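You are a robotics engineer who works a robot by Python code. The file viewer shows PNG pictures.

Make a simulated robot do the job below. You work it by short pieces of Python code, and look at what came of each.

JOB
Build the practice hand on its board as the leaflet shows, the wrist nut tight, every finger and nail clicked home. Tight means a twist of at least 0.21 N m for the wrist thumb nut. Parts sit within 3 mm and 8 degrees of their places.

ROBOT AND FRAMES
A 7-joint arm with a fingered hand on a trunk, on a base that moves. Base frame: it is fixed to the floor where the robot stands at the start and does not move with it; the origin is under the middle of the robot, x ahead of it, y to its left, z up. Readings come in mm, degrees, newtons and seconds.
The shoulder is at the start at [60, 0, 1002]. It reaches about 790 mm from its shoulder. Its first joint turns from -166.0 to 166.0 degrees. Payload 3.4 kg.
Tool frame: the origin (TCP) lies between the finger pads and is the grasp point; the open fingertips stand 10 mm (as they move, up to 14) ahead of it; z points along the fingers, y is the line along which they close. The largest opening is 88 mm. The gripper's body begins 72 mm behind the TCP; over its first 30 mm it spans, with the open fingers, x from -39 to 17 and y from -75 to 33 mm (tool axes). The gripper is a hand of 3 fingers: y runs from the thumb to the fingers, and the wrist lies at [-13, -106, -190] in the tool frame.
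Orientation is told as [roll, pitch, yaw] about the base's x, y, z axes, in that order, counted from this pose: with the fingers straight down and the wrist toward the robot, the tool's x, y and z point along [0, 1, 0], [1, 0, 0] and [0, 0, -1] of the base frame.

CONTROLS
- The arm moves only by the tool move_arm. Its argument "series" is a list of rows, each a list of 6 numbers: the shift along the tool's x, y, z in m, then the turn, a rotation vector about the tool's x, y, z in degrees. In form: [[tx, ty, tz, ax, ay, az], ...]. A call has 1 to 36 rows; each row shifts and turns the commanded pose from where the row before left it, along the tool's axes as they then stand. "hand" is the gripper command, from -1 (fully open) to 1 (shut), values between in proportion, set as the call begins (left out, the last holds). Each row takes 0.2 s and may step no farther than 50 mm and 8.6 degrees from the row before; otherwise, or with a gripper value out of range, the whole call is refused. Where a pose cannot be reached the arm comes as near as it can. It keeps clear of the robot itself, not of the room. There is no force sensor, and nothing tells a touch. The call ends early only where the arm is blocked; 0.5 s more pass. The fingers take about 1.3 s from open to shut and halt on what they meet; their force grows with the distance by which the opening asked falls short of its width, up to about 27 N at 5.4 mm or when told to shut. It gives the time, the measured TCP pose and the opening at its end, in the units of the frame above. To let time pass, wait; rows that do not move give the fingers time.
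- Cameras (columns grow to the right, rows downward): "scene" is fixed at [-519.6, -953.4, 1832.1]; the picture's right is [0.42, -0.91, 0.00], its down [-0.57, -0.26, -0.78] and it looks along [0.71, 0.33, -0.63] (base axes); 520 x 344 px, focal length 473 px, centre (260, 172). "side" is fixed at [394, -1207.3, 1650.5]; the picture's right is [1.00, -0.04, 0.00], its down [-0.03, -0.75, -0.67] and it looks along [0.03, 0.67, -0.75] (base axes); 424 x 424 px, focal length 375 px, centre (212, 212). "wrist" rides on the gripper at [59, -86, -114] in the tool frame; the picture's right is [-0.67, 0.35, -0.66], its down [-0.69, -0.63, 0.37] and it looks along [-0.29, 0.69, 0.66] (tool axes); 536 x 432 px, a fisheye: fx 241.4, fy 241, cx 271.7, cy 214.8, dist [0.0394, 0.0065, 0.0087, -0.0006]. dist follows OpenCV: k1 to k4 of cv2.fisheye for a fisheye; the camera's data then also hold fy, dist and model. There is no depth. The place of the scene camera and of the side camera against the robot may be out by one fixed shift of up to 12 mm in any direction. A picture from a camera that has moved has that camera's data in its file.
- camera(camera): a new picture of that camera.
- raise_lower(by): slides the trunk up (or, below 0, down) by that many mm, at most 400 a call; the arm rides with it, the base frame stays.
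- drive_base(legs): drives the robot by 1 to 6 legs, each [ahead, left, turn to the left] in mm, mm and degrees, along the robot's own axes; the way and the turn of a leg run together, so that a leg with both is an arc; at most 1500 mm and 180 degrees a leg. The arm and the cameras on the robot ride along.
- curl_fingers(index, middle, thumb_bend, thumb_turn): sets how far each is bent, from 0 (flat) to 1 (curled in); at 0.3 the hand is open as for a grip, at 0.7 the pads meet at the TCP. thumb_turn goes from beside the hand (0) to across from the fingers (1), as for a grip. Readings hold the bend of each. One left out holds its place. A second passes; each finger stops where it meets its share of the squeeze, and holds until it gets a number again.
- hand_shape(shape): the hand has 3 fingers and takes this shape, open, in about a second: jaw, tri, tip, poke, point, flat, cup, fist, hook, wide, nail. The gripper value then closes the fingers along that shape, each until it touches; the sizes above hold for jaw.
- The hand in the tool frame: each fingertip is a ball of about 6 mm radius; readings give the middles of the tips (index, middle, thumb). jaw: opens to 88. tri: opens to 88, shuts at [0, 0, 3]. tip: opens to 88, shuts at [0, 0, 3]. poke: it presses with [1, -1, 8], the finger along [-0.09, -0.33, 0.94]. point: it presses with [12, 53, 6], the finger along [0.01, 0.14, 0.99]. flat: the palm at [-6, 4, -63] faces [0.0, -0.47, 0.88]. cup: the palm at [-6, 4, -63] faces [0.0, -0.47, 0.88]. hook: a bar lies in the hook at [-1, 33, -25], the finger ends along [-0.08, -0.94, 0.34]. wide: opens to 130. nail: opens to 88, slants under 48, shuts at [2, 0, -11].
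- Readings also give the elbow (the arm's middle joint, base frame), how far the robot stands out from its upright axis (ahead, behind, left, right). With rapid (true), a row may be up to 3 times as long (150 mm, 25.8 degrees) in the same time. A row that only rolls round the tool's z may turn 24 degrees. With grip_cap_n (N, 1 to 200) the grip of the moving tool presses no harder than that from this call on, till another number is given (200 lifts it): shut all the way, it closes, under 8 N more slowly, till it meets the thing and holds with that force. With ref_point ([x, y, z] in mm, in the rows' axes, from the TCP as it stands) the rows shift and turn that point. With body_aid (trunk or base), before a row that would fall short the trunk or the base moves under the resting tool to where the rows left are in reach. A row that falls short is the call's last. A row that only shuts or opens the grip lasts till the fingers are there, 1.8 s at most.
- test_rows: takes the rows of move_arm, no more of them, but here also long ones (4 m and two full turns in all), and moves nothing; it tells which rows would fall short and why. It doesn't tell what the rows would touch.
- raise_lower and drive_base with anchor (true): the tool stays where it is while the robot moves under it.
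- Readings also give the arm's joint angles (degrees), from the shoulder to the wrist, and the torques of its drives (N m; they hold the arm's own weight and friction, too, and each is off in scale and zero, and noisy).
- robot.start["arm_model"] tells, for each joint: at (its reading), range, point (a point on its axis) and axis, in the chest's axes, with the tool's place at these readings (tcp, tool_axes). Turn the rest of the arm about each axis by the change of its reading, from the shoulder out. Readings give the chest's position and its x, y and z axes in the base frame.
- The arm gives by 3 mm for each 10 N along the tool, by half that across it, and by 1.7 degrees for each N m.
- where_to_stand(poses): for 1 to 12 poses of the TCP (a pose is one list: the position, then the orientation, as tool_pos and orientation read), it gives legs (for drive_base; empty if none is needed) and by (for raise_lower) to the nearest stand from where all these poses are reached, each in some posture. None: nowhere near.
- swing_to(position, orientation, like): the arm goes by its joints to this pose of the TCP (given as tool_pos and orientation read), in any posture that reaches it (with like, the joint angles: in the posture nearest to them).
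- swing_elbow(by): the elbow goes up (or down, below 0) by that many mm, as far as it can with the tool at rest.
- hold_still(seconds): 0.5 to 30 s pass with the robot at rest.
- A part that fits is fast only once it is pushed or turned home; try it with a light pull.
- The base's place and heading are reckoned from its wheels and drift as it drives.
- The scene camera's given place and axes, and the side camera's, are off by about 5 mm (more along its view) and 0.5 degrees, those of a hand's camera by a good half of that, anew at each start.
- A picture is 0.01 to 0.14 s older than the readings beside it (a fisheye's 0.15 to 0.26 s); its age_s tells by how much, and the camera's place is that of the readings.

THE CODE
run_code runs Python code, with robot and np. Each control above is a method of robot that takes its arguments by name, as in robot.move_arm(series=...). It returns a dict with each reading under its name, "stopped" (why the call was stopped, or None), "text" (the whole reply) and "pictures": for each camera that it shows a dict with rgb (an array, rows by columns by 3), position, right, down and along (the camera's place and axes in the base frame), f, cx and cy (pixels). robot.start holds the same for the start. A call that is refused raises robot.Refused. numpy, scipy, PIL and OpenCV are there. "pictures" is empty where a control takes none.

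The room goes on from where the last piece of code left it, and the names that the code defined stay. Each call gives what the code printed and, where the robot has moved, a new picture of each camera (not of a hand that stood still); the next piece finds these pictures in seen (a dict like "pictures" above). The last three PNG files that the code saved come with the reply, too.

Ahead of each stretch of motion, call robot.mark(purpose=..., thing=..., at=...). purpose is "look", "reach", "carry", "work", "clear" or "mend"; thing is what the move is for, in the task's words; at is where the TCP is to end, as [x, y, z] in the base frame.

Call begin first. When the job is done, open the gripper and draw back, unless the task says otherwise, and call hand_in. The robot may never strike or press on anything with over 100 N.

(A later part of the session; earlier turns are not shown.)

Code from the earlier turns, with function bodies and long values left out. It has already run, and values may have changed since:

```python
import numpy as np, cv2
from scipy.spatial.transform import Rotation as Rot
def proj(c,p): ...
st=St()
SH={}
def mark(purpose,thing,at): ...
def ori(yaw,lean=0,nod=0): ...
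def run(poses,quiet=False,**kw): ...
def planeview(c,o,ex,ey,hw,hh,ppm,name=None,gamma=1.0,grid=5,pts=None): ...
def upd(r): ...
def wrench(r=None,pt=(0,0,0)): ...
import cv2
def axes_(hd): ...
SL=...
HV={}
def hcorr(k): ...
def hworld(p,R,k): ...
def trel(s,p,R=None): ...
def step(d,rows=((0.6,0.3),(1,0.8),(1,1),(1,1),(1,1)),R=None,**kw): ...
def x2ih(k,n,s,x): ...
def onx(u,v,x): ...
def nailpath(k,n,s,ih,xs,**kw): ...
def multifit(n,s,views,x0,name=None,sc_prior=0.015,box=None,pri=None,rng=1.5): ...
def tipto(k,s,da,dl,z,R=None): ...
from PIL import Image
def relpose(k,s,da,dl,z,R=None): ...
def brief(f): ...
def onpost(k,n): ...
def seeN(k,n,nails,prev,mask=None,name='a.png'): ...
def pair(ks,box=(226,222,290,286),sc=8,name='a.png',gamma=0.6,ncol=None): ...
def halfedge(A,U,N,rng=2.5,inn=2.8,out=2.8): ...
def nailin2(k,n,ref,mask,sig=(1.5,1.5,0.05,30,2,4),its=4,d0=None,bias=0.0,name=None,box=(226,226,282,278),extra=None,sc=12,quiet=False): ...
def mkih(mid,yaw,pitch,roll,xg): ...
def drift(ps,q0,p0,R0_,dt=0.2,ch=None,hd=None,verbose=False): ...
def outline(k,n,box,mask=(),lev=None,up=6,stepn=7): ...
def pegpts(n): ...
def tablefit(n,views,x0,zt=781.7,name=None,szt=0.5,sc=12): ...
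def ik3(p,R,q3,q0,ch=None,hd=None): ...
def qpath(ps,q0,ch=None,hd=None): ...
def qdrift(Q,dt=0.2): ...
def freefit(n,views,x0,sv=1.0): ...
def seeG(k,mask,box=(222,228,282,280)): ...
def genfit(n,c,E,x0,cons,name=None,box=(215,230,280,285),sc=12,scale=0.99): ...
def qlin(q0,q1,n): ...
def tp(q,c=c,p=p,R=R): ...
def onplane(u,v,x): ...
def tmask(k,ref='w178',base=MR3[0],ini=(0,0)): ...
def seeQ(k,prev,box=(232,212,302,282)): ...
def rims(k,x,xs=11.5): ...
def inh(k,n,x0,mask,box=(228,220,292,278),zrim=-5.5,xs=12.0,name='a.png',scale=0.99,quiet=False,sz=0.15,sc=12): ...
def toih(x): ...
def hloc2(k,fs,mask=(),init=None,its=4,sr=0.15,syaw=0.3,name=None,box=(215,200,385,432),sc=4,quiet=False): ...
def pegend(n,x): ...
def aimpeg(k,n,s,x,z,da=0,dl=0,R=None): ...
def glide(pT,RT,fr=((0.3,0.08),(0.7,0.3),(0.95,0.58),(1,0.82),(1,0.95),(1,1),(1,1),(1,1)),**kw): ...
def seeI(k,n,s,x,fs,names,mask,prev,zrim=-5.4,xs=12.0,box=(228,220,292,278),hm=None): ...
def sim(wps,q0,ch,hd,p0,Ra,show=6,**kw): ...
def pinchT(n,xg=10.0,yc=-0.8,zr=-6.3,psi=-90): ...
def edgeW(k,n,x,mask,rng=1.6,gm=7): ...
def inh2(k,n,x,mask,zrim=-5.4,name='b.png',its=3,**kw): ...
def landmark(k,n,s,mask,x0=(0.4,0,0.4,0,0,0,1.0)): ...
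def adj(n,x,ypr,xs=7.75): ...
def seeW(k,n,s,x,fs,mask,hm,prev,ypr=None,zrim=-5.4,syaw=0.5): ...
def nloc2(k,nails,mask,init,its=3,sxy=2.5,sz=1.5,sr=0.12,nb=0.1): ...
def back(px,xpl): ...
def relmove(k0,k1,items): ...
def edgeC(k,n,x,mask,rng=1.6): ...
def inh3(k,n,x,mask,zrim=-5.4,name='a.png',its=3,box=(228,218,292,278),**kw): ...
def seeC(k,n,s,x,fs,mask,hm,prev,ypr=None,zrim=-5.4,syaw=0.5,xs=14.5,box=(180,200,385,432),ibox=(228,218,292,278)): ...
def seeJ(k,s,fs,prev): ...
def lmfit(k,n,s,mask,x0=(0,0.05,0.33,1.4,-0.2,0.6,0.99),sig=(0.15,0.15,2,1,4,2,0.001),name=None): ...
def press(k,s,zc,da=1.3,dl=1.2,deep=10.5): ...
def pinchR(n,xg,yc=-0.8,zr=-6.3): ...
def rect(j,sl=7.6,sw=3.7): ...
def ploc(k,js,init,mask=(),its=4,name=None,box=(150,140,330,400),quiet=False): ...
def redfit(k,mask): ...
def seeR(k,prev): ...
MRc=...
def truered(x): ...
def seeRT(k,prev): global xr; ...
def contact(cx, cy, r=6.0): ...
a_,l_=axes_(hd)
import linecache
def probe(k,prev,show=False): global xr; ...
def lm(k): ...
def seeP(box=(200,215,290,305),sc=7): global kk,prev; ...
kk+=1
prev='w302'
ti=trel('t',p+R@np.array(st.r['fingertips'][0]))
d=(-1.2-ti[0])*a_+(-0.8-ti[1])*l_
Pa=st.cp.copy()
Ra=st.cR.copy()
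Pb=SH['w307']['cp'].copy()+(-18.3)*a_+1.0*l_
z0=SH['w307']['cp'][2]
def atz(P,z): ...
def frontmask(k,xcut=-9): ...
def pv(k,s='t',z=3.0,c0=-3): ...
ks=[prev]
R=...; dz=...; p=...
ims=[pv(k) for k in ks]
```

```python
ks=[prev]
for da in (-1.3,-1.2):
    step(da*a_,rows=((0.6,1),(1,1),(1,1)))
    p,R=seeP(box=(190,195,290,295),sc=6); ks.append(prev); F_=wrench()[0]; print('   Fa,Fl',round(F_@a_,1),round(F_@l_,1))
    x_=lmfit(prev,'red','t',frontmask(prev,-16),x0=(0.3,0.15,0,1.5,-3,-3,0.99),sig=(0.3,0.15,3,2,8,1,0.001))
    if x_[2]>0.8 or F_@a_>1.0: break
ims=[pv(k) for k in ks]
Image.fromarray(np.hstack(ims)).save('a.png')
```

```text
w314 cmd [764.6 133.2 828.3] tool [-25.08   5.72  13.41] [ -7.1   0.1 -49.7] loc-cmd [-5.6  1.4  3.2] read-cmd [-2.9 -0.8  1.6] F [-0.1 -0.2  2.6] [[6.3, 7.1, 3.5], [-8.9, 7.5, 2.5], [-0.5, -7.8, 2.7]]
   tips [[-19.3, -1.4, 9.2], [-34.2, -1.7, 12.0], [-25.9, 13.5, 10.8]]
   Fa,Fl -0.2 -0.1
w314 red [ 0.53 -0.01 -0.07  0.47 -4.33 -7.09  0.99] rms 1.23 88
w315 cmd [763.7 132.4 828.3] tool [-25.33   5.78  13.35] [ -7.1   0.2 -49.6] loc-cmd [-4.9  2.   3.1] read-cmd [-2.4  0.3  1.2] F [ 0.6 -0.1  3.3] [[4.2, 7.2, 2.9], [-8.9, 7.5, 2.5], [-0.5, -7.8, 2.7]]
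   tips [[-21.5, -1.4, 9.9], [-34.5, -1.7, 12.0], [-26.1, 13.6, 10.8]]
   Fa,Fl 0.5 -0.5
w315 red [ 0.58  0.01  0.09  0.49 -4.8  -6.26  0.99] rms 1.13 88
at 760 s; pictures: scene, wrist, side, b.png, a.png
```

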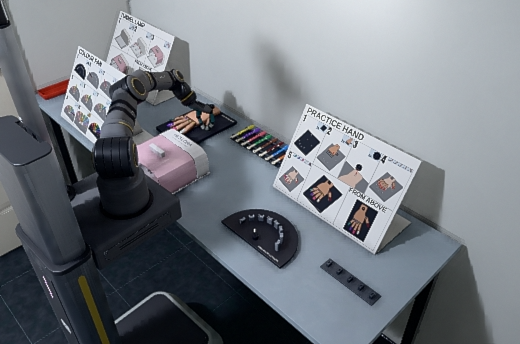

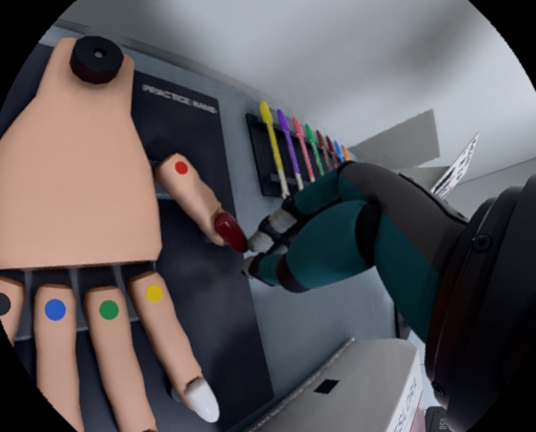

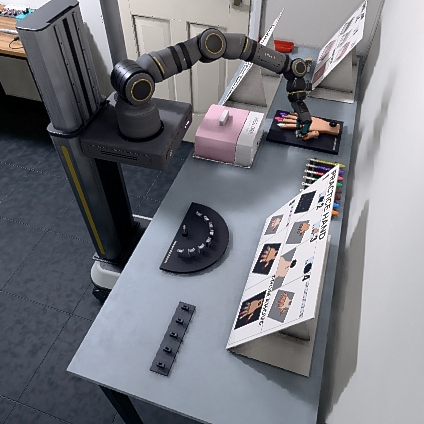

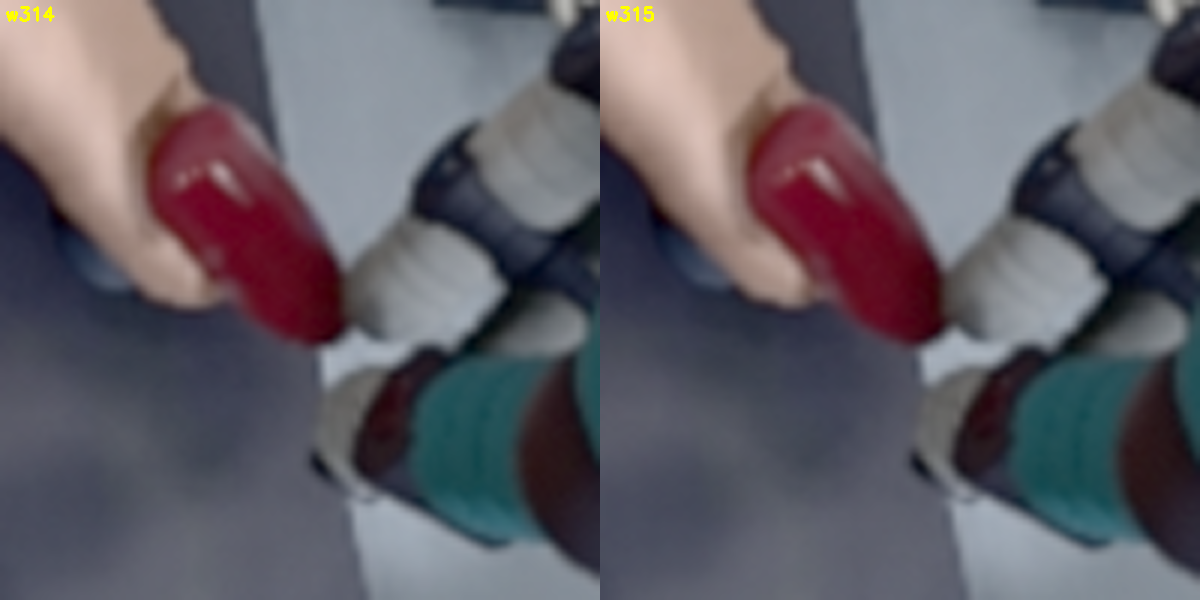

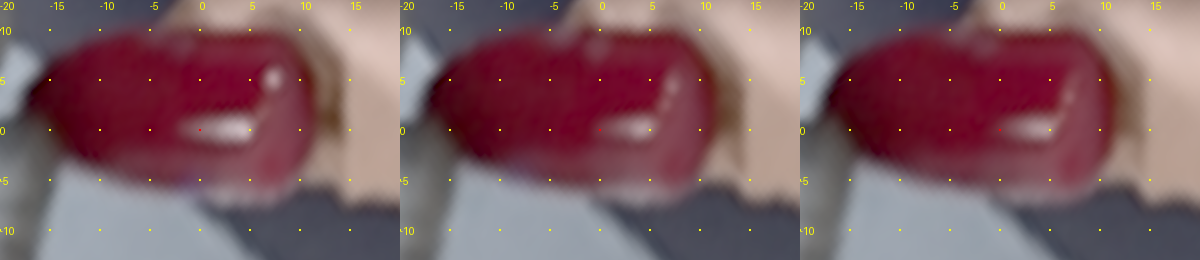

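```python
def hfit(k,n,s,mask,lat=0.1,pit=-3,xcut=-12):
    o,hd=SL[s]; a,l=axes_(hd); c=hcorr(k)
    fm=[[tuple(proj(c,o+x*a+y*l+[0,0,2])) for x,y in ((xcut,-25),(xcut,25),(-45,25),(-45,-25))]]
    return lmfit(k,n,s,list(mask)+fm,x0=(0.4,lat,0.2,1.2,pit,-3,0.99),sig=(0.5,0.01,3,1.5,1.5,0.5,0.001))
print('loose'); 
for k in ('w275','w297','w298','w302','w306'): hfit(k,'red','t',[])
print('after first press')
for k in ('w279',): hfit(k,'red','t',[])
for k in ('w280','w281'): hfit(k,'red','t',MRc,xcut=-6)
print('after second press')
for k in ('w309','w310','w311','w312','w313','w314','w315'): hfit(k,'red','t',[])
ims=[pv(k) for k in ('w275','w297','w298','w302','w306','w279','w309','w311','w315')]
for im,k in zip(ims,('w275','w297','w298','w302','w306','w279','w309','w311','w315')): cv2.putText(im,k,(170,250),0,0.6,(255,255,255),2)
Image.fromarray(np.vstack([np.hstack(ims[i:i+3]) for i in (0,3,6)])).save('a.png')
# bare thumb
cand=[k for k in HV if k in SH and 'r' in SH[k] and 660<SH[k]['r']['time_s']<686]; print(cand)
im2=[np.array(planeview(hcorr(k),SL['t'][0],a_,l_,22,15,14,None,gamma=0.55,grid=5)) for k in cand[:2]]
Image.fromarray(np.hstack(im2)).save('c.png')
```

```text
loose
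w275 red [ 0.32  0.1   0.65 -1.13 -4.37 -2.96  0.99] rms 0.72 65
w297 red [ 0.21  0.1  -0.17  0.6  -3.59 -3.57  0.99] rms 1.03 58
w298 red [ 0.64  0.1  -0.52  1.27 -9.27 -4.12  0.99] rms 1.43 58
w302 red [ 0.17  0.1  -0.22 -0.78 -5.26 -3.11  0.99] rms 0.76 57
w306 red [ 0.29  0.1  -0.13  1.87 -7.42 -3.85  0.99] rms 1.44 62
after first press
w279 red [ 0.34  0.1   0.06  1.38 -6.65 -3.99  0.99] rms 1.15 59
w280 red [ 0.58  0.1   0.29  0.61 -2.14 -4.74  0.99] rms 1.47 59
w281 red [ 0.26  0.1  -0.23  1.66 -3.91 -3.19  0.99] rms 0.93 50
after second press
w309 red [ 0.59  0.1   0.46  1.49 -3.45 -6.78  0.99] rms 2.01 74
w310 red [ 0.53  0.1   0.33  0.4  -1.88 -5.48  0.99] rms 1.68 75
w311 red [ 0.55  0.1   0.09  1.32 -3.9  -4.21  0.99] rms 0.92 75
w312 red [ 0.59  0.1   0.07  1.83 -4.28 -4.21  0.99] rms 1.2 76
w313 red [ 0.41  0.1   0.09  1.26 -3.69 -4.99  0.99] rms 1.3 75
w314 red [ 0.53  0.1   0.04  1.88 -4.5  -5.71  0.99] rms 1.43 76
w315 red [ 0.57  0.1   0.17  1.48 -4.89 -5.04  0.99] rms 1.26 76
['w263', 'w264', 'w265', 'w266', 'w267', 'w268', 'w269']
at 760 s; pictures: a.png, c.png
```

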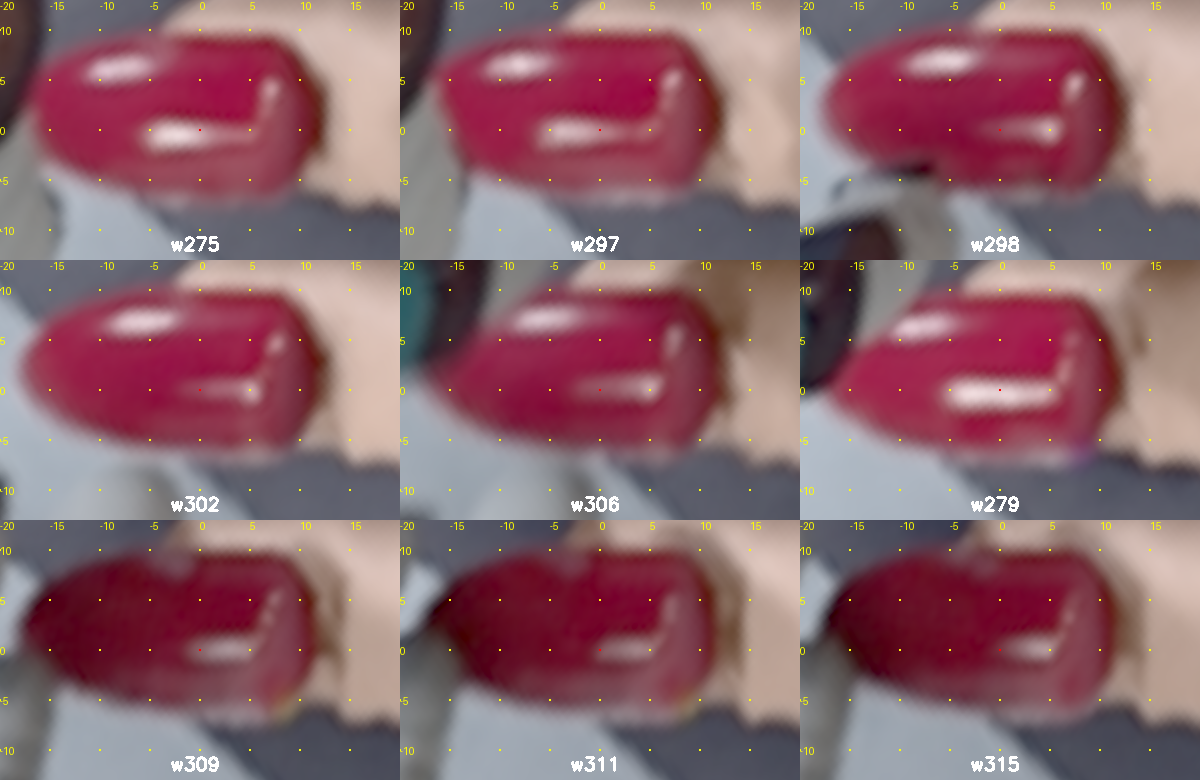

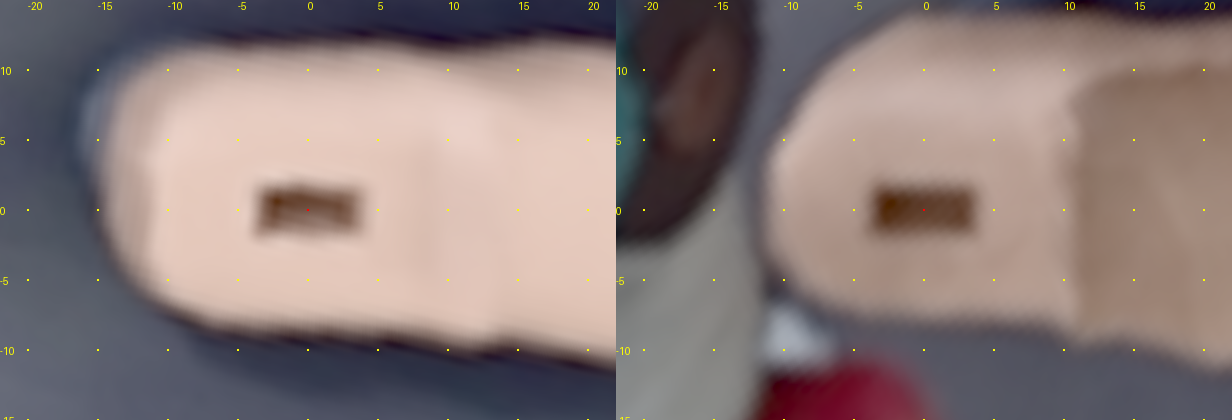

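```python
Rg_=SH['w296']['cR'].copy(); pg_=SH['w296']['cp'].copy()+0.6*a_; pg_[2]=812.3
mark('reach','red nail (thumb)',pg_)
Pa=st.cp.copy(); Ra=st.cR.copy(); pU=pg_+[0,0,31]
glide(pU,Rg_,fr=((0,0.2),(0.15,0.5),(0.5,0.8),(0.85,0.95),(1,1)),hand=0.3)
upd(robot.hand_shape(shape='nail'))
pH_=pg_+[0,0,13]
glide(pH_,Rg_,fr=((1,0),(1,0.02),(1,0.08),(1,0.2),(1,0.4),(1,0.65),(1,0.88),(1,1),(1,1)),hand=1-2*20/88,grip_cap_n=8)
prev='w280'; p,R=seeP(); print(st.r['width'])
t_=trel('t',p); d=(-9.7-t_[0])*a_+(-1.9-t_[1])*l_+np.array([0,0,-4.3-t_[2]]); print(d)
if np.linalg.norm(d[:2])<2.5 and 18<st.r['width']<24:
    step(d,rows=((0.5,0.15),(1,0.45),(1,0.75),(1,0.93),(1,1),(1,1)))
    p,R=seeP(); lm(prev)
```

```text
w316 cmd [782.  137.  825.3] tool [-9.47 -0.76 12.09] [  0.8  -1.4 -49. ] loc-cmd [-6.9  2.7  4.9] read-cmd [-2.7  2.4  2.2] F [-1.1 -0.5  0.6] [[2.0, 16.2, -11.0], [-6.8, -2.4, -39.8], [2.2, -16.5, -11.3]]
   tips [[-7.5, -16.7, 23.5], [-16.9, 2.5, 51.7], [-7.6, 16.0, 23.0]]
19.6
[  0.57  -1.02 -16.39]
w317 cmd [782.6 136.  808.9] tool [-9.7  -2.04 -7.15] [  1.   -1.5 -49.1] loc-cmd [-6.8  2.6  2. ] read-cmd [-2.9  1.8  1.8] F [ 1.2  1.3 -0.3] [[2.0, 16.2, -11.0], [-6.8, -2.4, -39.8], [1.5, -16.6, -10.1]]
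   tips [[-7.8, -18.0, 4.3], [-17.2, 1.3, 32.5], [-8.5, 14.8, 2.6]]
w317 red [ 0.67 -0.06  0.    0.96 -3.47 -3.71  0.99] rms 1.28 64
at 768 s; pictures: scene, wrist, side, b.png
```

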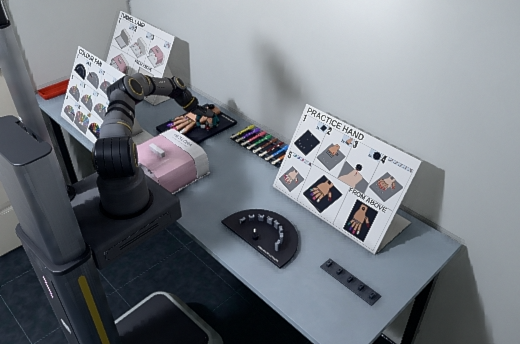

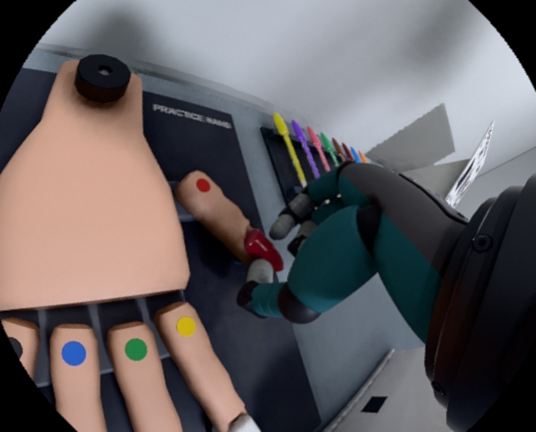

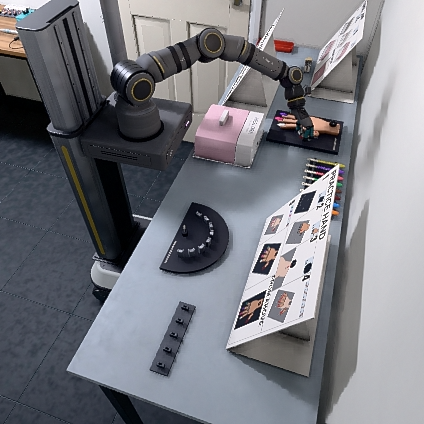

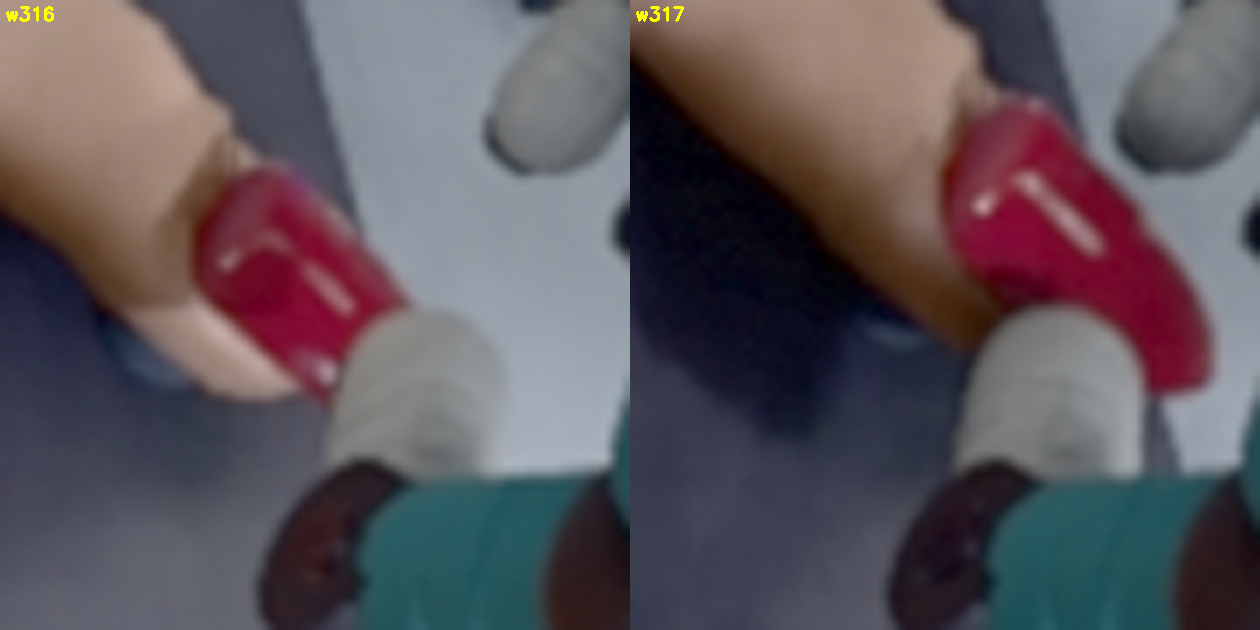

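```python
step(np.array([0,0,3.3]),rows=((1,0.5),(1,1),(1,1),(1,1)))
p,R=seeP()
if -5.0<trel('t',p)[2]<-3.7:
    run([(st.cp.copy(),st.cR.copy())]*6,quiet=True,hand=1-2*6.8/88,grip_cap_n=4)
    k='w%d'%kk; kk+=1; xr=np.array([18.3,2.7,5.3,182,-2.3,-5.5]); p,R,F_=probe(k,prev); lm(k); 
    pair([prev,k],box=(212,212,302,302),sc=7,name='b.png',gamma=0.6); prev=k
```

```text
w318 cmd [782.6 136.  812.2] tool [-9.73 -2.72 -4.73] [  0.9  -1.5 -49. ] loc-cmd [-6.4  2.1  1.1] read-cmd [-2.8  1.6  1.7] F [ 0.9  0.5 -0.1] [[2.0, 16.2, -11.0], [-6.8, -2.4, -39.8], [1.5, -16.6, -10.1]]
   tips [[-7.8, -18.6, 6.7], [-17.2, 0.6, 34.9], [-8.5, 14.1, 5.0]]
w319 cmd z 812.21 tool [-10.32  -1.76  -4.33] loc-cmd [-7.5  2.4  1.5] read-cmd [-3.   2.1  1.9] F [-2.5 -0.  -0. ] w 9.8 nail [ 0.42  0.47  0.74 -0.07 -1.72 -0.65] inhand [ 18.8   2.5   5.2 180.9  -2.1  -4.8]
w319 red [ 0.36  0.09 -0.08  1.11 -2.55 -3.1   0.99] rms 0.66 82
at 771 s; pictures: scene, wrist, side, a.png, c.png, b.png
```

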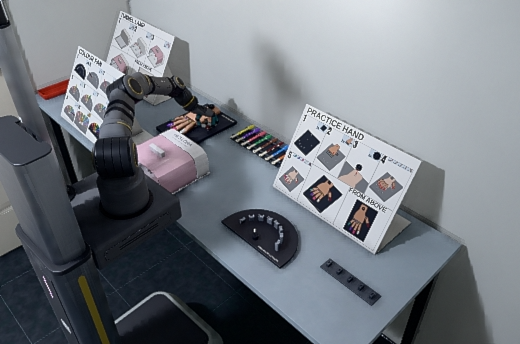

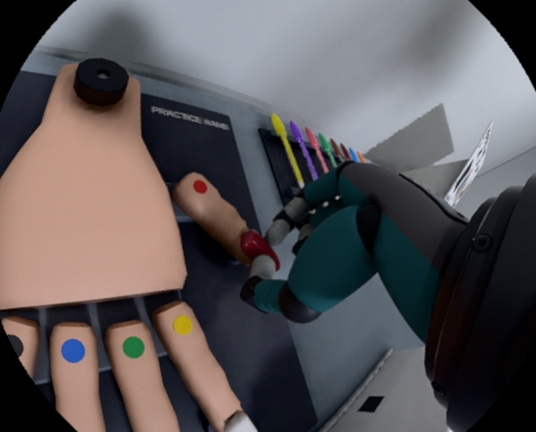

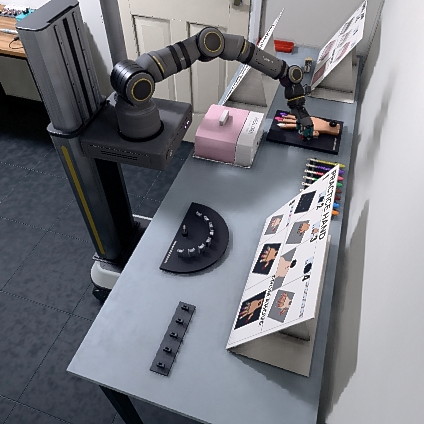

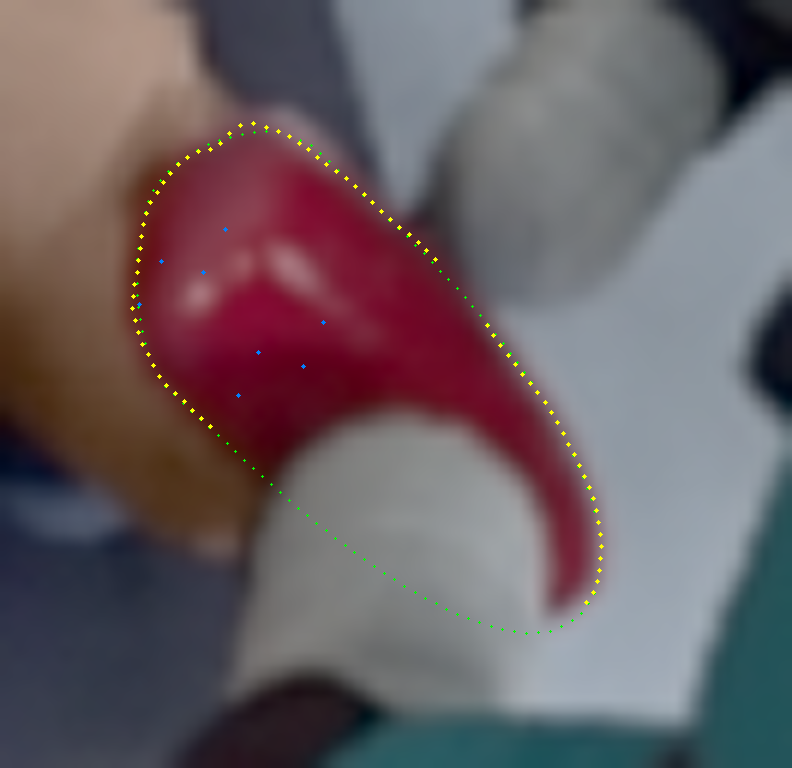

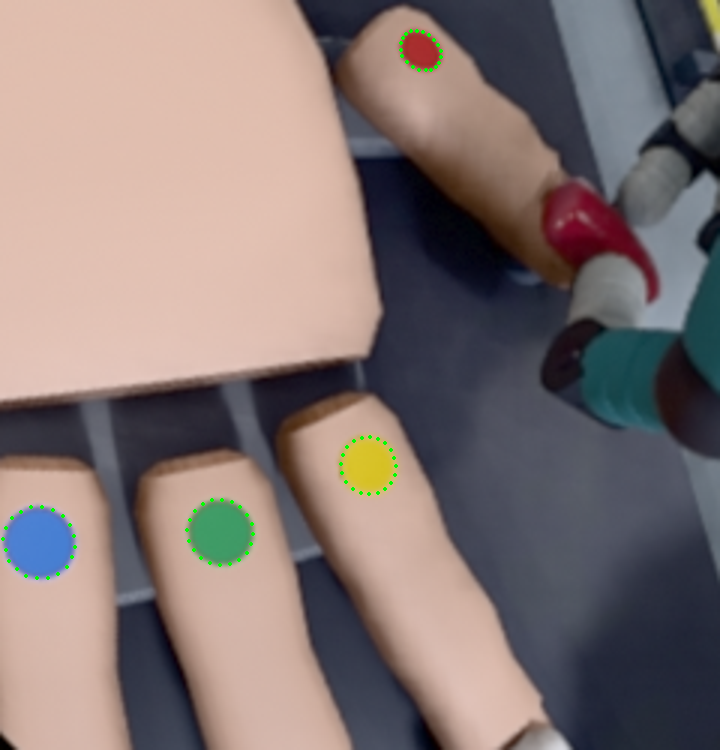

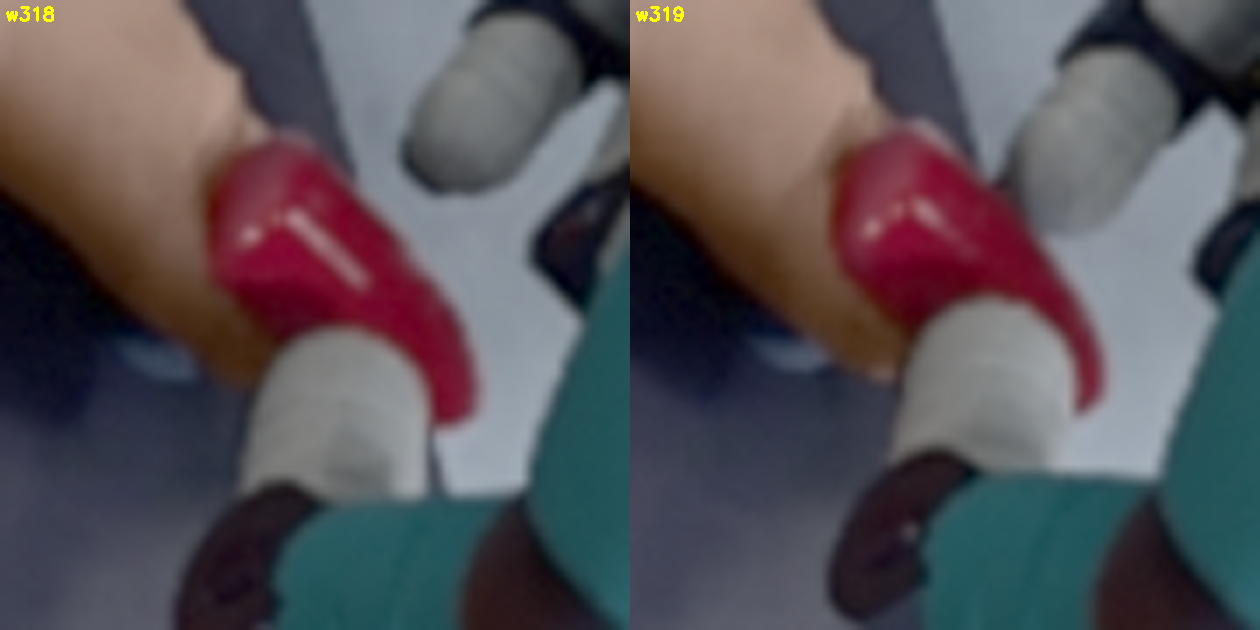

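```python
mark('work','red nail (thumb)',st.cp+[0,0,2.5])
ks=[prev]
for d in (np.array([-0.6,0.1,0.7]),np.array([0,0,0.7]),np.array([0,0,0.6]),np.array([0,0,0.6])):
    step(d,rows=((1,0.6),(1,1),(1,1)))
    k='w%d'%kk; p,R,F_=probe(k,prev); x_=lm(k); prev=k; kk+=1; ks.append(k)
    if x_[2]>0.9 or (p-st.cp)[2]<-0.3: break
pair([ks[0],prev],box=(212,212,302,302),sc=7,name='b.png',gamma=0.6)
ims=[pv(k) for k in ks]
while len(ims)<6: ims.append(ims[0]*0)
Image.fromarray(np.vstack([np.hstack(ims[:3]),np.hstack(ims[3:6])])).save('a.png')
```

```text
w320 cmd z 812.91 tool [-10.47  -1.48  -4.03] loc-cmd [-7.2  2.4  1.1] read-cmd [-3.1  1.1  1.1] F [-0.5  0.4 -1.2] w 9.8 nail [ 0.39  0.61  1.05 -0.19 -1.83 -1.3 ] inhand [ 18.9   2.3   5.2 180.8  -2.3  -5.6]
w320 red [ 0.26  0.15  0.13  0.84 -2.63 -3.36  0.99] rms 0.58 82
w321 cmd z 813.61 tool [-10.48  -1.36  -4.05] loc-cmd [-7.3  2.5  0.4] read-cmd [-3.1  1.1  0.3] F [ 0.9  2.4 -1.3] w 9.8 nail [ 0.45  0.65  0.99 -0.47 -1.51 -1.06] inhand [ 19.    2.2   5.2 180.5  -2.   -5.3]
w321 red [ 0.32  0.15  0.04  0.67 -2.35 -3.38  0.99] rms 0.65 82
w322 cmd z 814.21 tool [-10.61  -1.52  -3.8 ] loc-cmd [-7.3  2.3  0.1] read-cmd [-3.   0.9  0. ] F [-0.7  1.4 -2.4] w 9.5 nail [ 0.4   0.74  1.23 -0.06 -1.59 -0.7 ] inhand [ 19.1   2.5   5.2 180.9  -2.2  -5. ]
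w322 red [ 0.24  0.14  0.15  0.78 -2.2  -2.86  0.99] rms 0.71 82
w323 cmd z 814.81 tool [-11.09  -2.46  -0.86] loc-cmd [-7.   1.3  2.4] read-cmd [-3.   1.6  1.5] F [-1.3 -0.2  1.5] w 9.6 nail [ 0.26 -0.36  4.22 -0.72 -1.54 -1.54] inhand [ 19.4   2.2   5.2 180.2  -2.   -5.8]
w323 red [ 0.46  0.05  4.29  1.22 -3.35 -4.01  0.99] rms 0.86 84
at 774 s; pictures: scene, wrist, side, c.png, b.png, a.png
```

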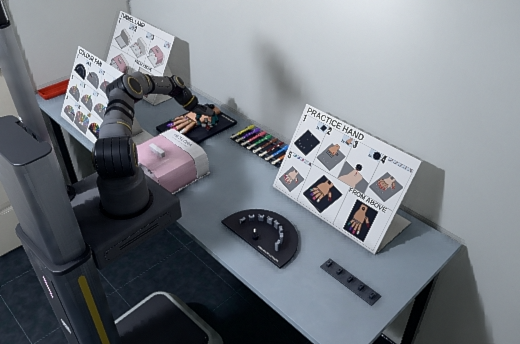

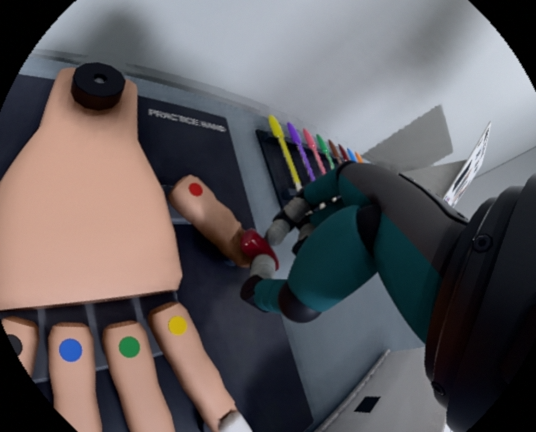

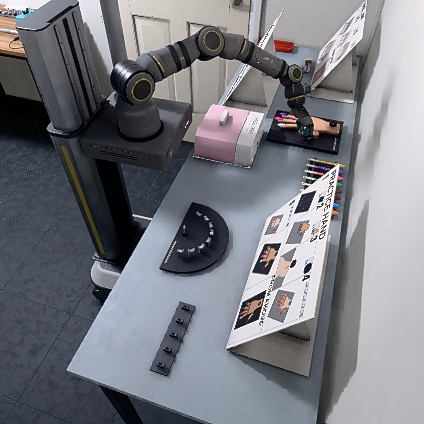

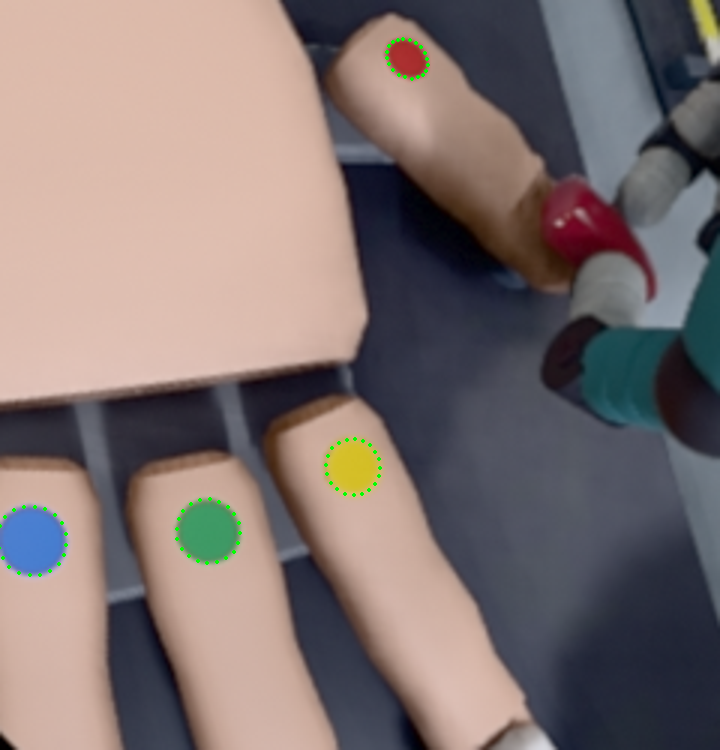

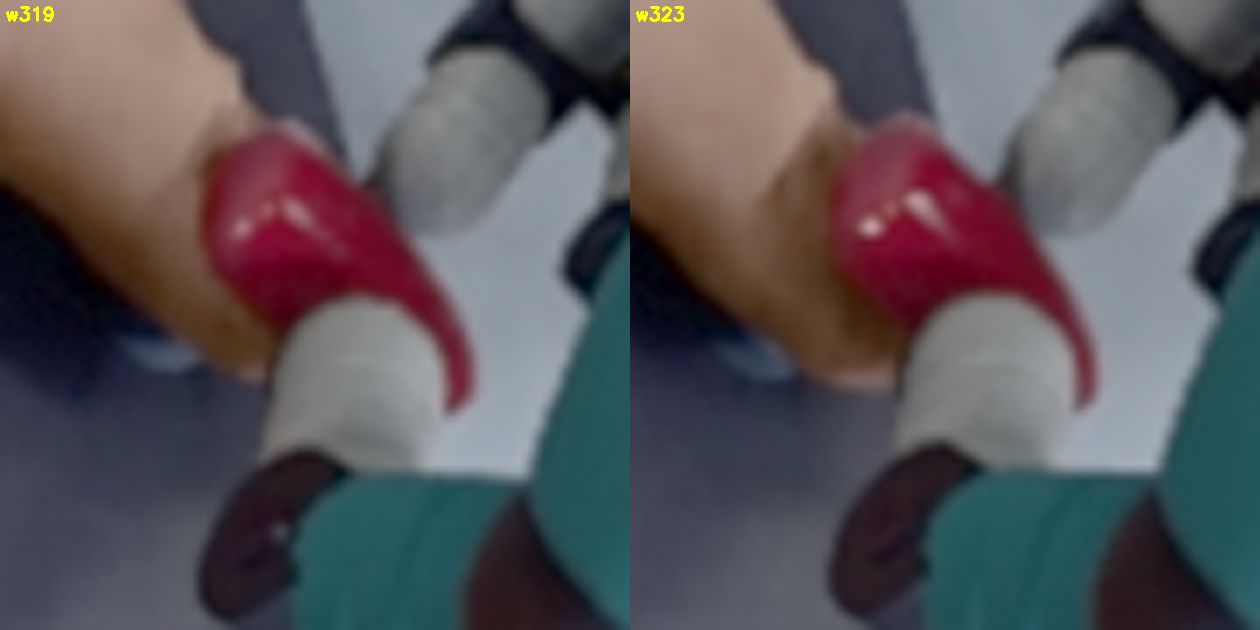

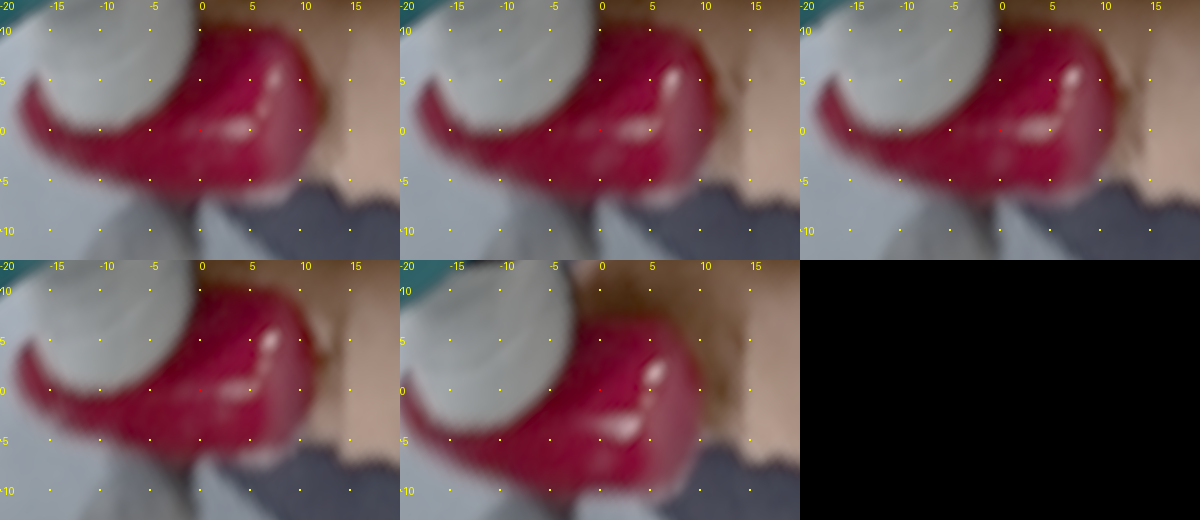

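```python
mark('mend','red nail (thumb)',st.cp+[0,0,-4.5])
print(trel('t',p+R@pegend('red',truered(xr))))
step(0.2*a_+0.8*l_+np.array([0,0,-2.4]),rows=((0.7,0),(1,0.2),(1,0.6),(1,1),(1,1),(1,1)))
k='w%d'%kk; p,R,F_=probe(k,prev); x_=lm(k); pair([prev,k],box=(212,212,302,302),sc=7,name='b.png',gamma=0.6); prev=k; kk+=1
print(trel('t',p+R@pegend('red',truered(xr))))
```

```text
[ 0.39 -0.24 -0.63]
w324 cmd z 812.41 tool [-10.94  -1.37  -4.58] loc-cmd [-7.3  1.5  1.1] read-cmd [-3.  -0.2  1.2] F [0.6 1.5 0.2] w 10.1 nail [ 0.16  0.11  0.58 -3.64 -2.49  0.31] inhand [ 19.1   1.2   5.4 177.3  -2.9  -3.9]
w324 red [ 0.23  0.15  0.24 -1.91 -3.98 -2.05  0.99] rms 0.79 80
[ 0.36  0.07 -4.27]
at 775 s; pictures: scene, wrist, side, a.png, c.png, b.png
```

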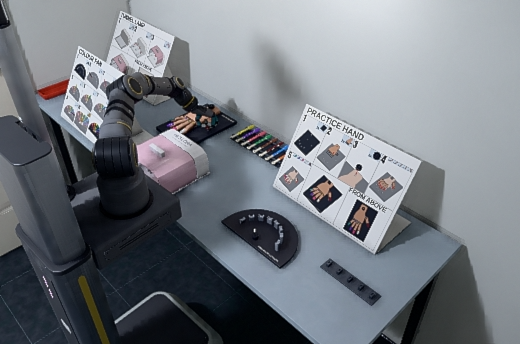

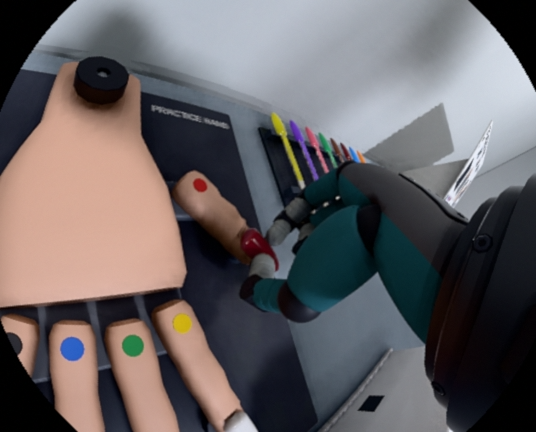

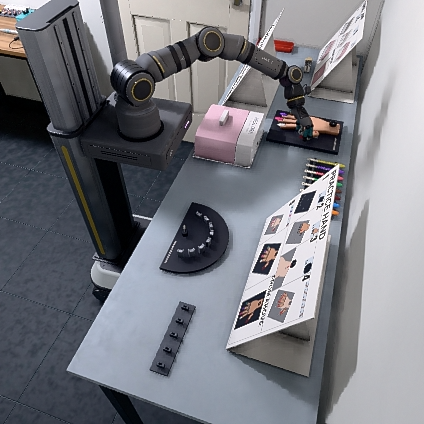

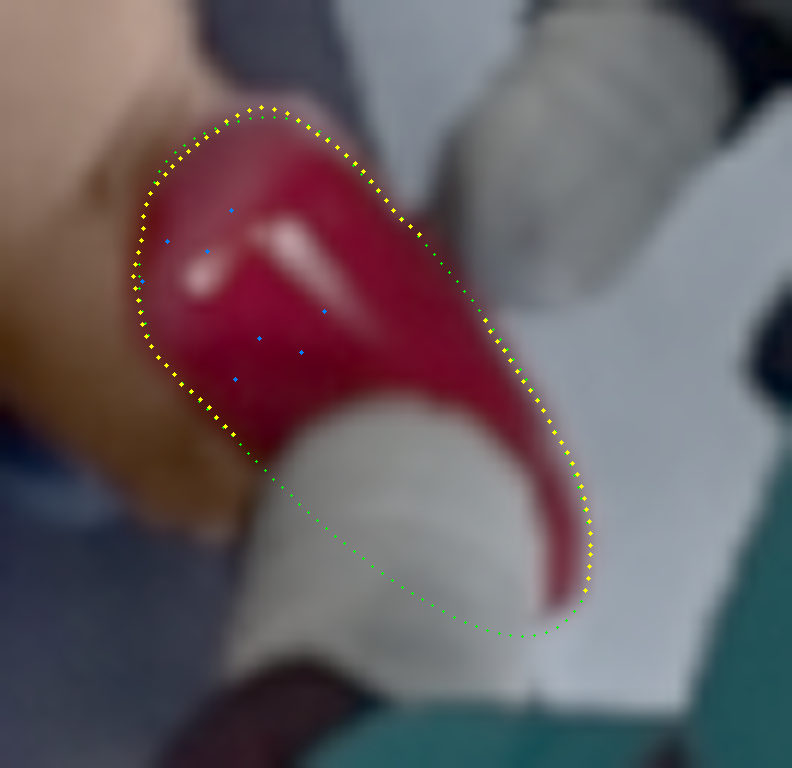

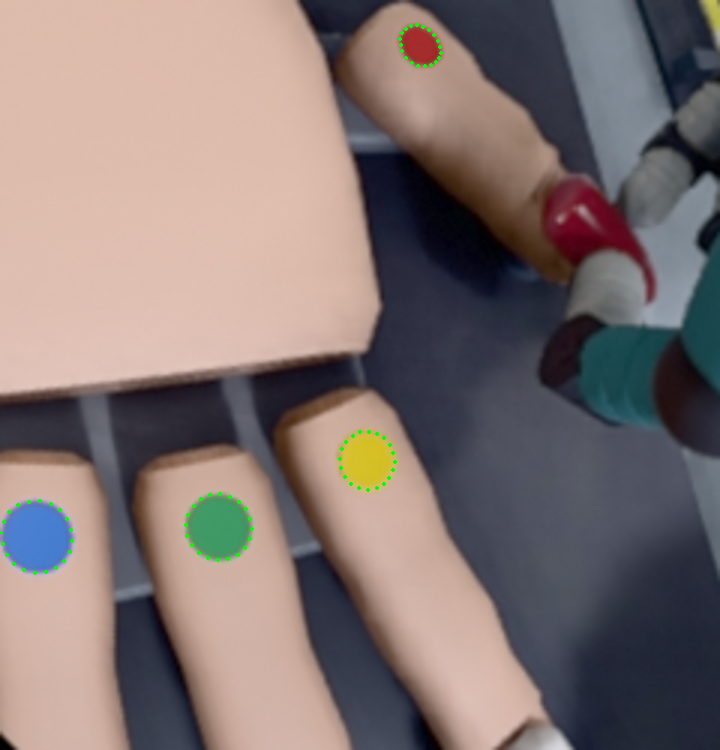

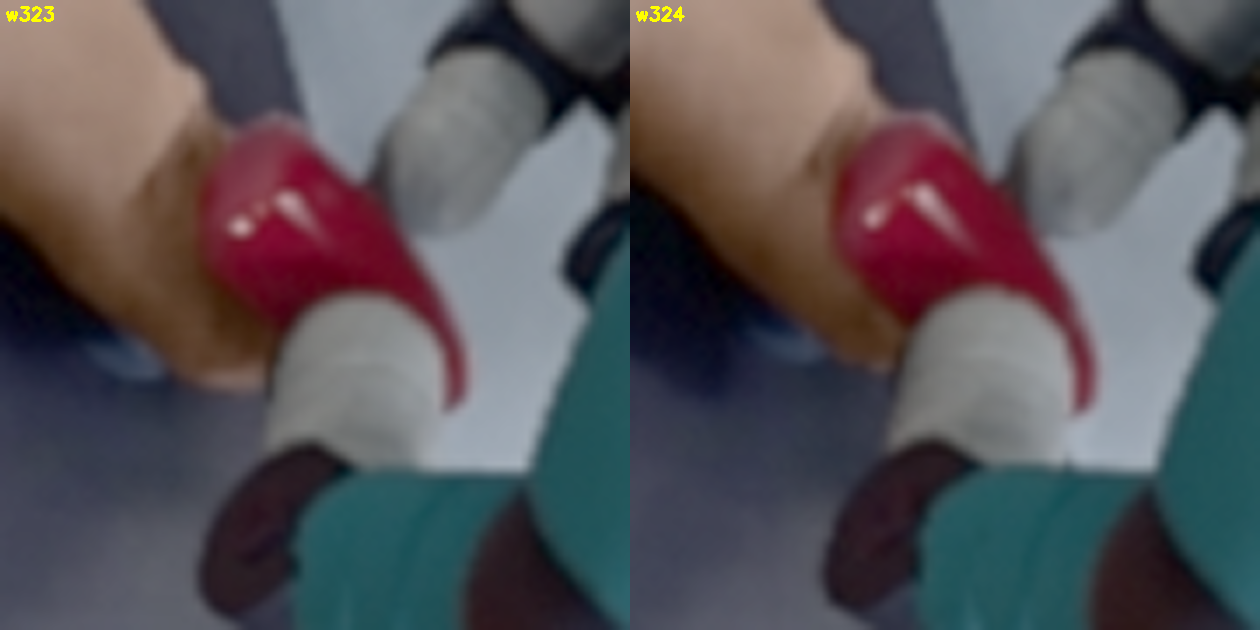

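```python
step(-0.7*l_+np.array([0,0,-1.0]),rows=((1,0.7),(1,1),(1,1)))
RP=SH['w307']['cR'].copy(); pP=SH['w307']['cp'].copy()
pT=np.array([783.0,139.5,846.5]); RT=ori(-49.4)@Rot.from_euler('y',-3,degrees=True).as_matrix()
mark('clear','red nail (thumb)',pT)
pa=st.cp.copy(); Ra=st.cR.copy()
run([(pa+[0,0,z],Ra) for z in (0.2,0.5,0.9,1.5)],quiet=True,hand=1-2*19/88,grip_cap_n=27)
glide(pT,RT,fr=((0,0.12),(0.0,0.35),(0.3,0.65),(0.8,0.9),(1,1)))
mark('reach','red nail (thumb)',pP)
upd(robot.hand_shape(shape='jaw'))
glide(pP+[0,0,1.0],RP,fr=((0.1,0.0),(0.25,0.03),(0.45,0.08),(0.65,0.15),(0.82,0.25),(0.95,0.36),(1,0.48),(1,0.6),(1,0.72),(1,0.82),(1,0.9),(1,0.96),(1,1),(1,1),(1,1)),hand=0.96,grip_cap_n=27)
prev='w307'; p,R=seeP(); print(st.r['bend'],st.r['width'])
```

```text
w325 cmd [780.1 145.1 835.3] tool [-5.95  6.37 19.32] [ -6.7   0.3 -49.4] loc-cmd [-7.   2.3  2.1] read-cmd [-2.6  2.3  2.4] F [-0.2 -0.1 -0.3] [[4.5, 5.2, 3.4], [-9.3, 6.8, 3.0], [0.0, -8.6, 2.5]]
   tips [[-1.9, 1.2, 15.4], [-15.5, -0.4, 17.4], [-6.2, 15.0, 16.9]]
[0.7, 0.69, 0.69, 1.0] 2.2
at 784 s; pictures: scene, wrist, side, b.png
```

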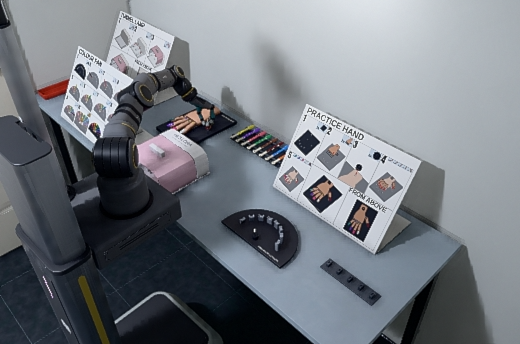

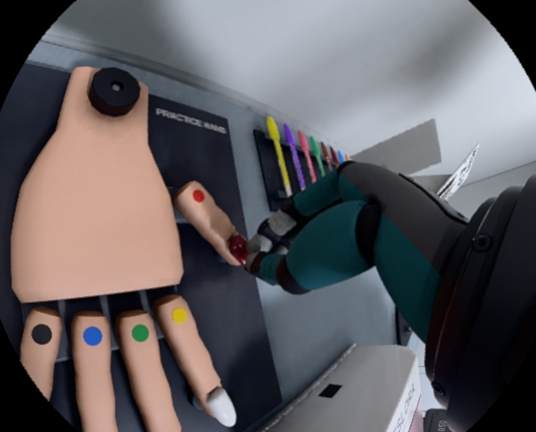

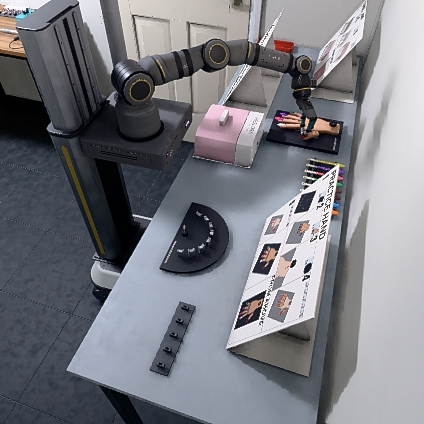

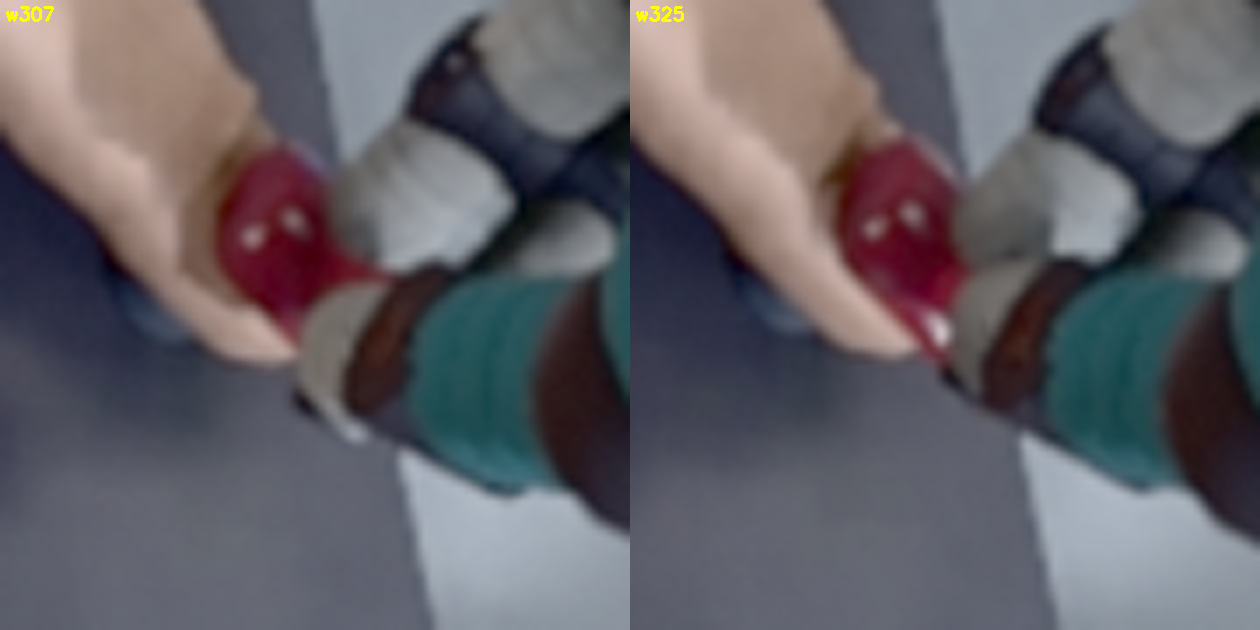

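```python
d=0.8*a_-0.8*l_; dz=3.4
mark('work','red nail (thumb)',st.cp+d+[0,0,-dz-1])
Pa=st.cp.copy(); Ra=st.cR.copy()
run([(Pa+d*f+[0,0,-z],Ra) for f,z in ((0.7,dz*0.35),(1,dz*0.8),(1,dz+2),(1,dz+5),(1,dz+8),(1,dz+10.5),(1,dz+12),(1,dz+12),(1,dz+12))],quiet=True)
p,R=seeP(); print(st.r['bend'],st.r['width'])
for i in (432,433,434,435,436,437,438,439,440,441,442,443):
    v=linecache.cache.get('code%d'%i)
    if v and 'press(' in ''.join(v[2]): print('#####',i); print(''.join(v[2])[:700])
```

```text
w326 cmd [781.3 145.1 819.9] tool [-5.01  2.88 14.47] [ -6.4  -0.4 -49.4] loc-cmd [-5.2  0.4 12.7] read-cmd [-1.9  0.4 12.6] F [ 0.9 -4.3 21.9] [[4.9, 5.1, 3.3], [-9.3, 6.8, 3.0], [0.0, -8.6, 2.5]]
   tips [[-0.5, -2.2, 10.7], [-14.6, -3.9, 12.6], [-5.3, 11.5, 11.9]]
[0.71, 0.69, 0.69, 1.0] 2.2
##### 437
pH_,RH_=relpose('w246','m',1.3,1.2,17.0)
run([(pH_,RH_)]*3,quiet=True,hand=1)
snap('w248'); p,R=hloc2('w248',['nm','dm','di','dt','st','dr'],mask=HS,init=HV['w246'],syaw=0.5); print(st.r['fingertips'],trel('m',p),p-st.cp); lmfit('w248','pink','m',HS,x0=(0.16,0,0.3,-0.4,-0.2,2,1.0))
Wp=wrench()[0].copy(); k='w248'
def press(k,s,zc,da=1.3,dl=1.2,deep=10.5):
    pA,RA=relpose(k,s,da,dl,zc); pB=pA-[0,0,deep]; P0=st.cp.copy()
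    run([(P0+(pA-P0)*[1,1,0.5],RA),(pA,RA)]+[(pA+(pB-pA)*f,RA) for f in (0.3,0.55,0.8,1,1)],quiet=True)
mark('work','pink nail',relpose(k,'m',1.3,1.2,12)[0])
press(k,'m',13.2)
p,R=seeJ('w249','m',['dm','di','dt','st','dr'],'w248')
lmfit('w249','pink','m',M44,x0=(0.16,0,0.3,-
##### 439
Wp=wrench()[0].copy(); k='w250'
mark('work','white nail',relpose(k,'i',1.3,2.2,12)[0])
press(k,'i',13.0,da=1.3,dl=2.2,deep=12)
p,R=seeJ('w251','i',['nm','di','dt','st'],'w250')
at 786 s; pictures: scene, wrist, side, b.png
```

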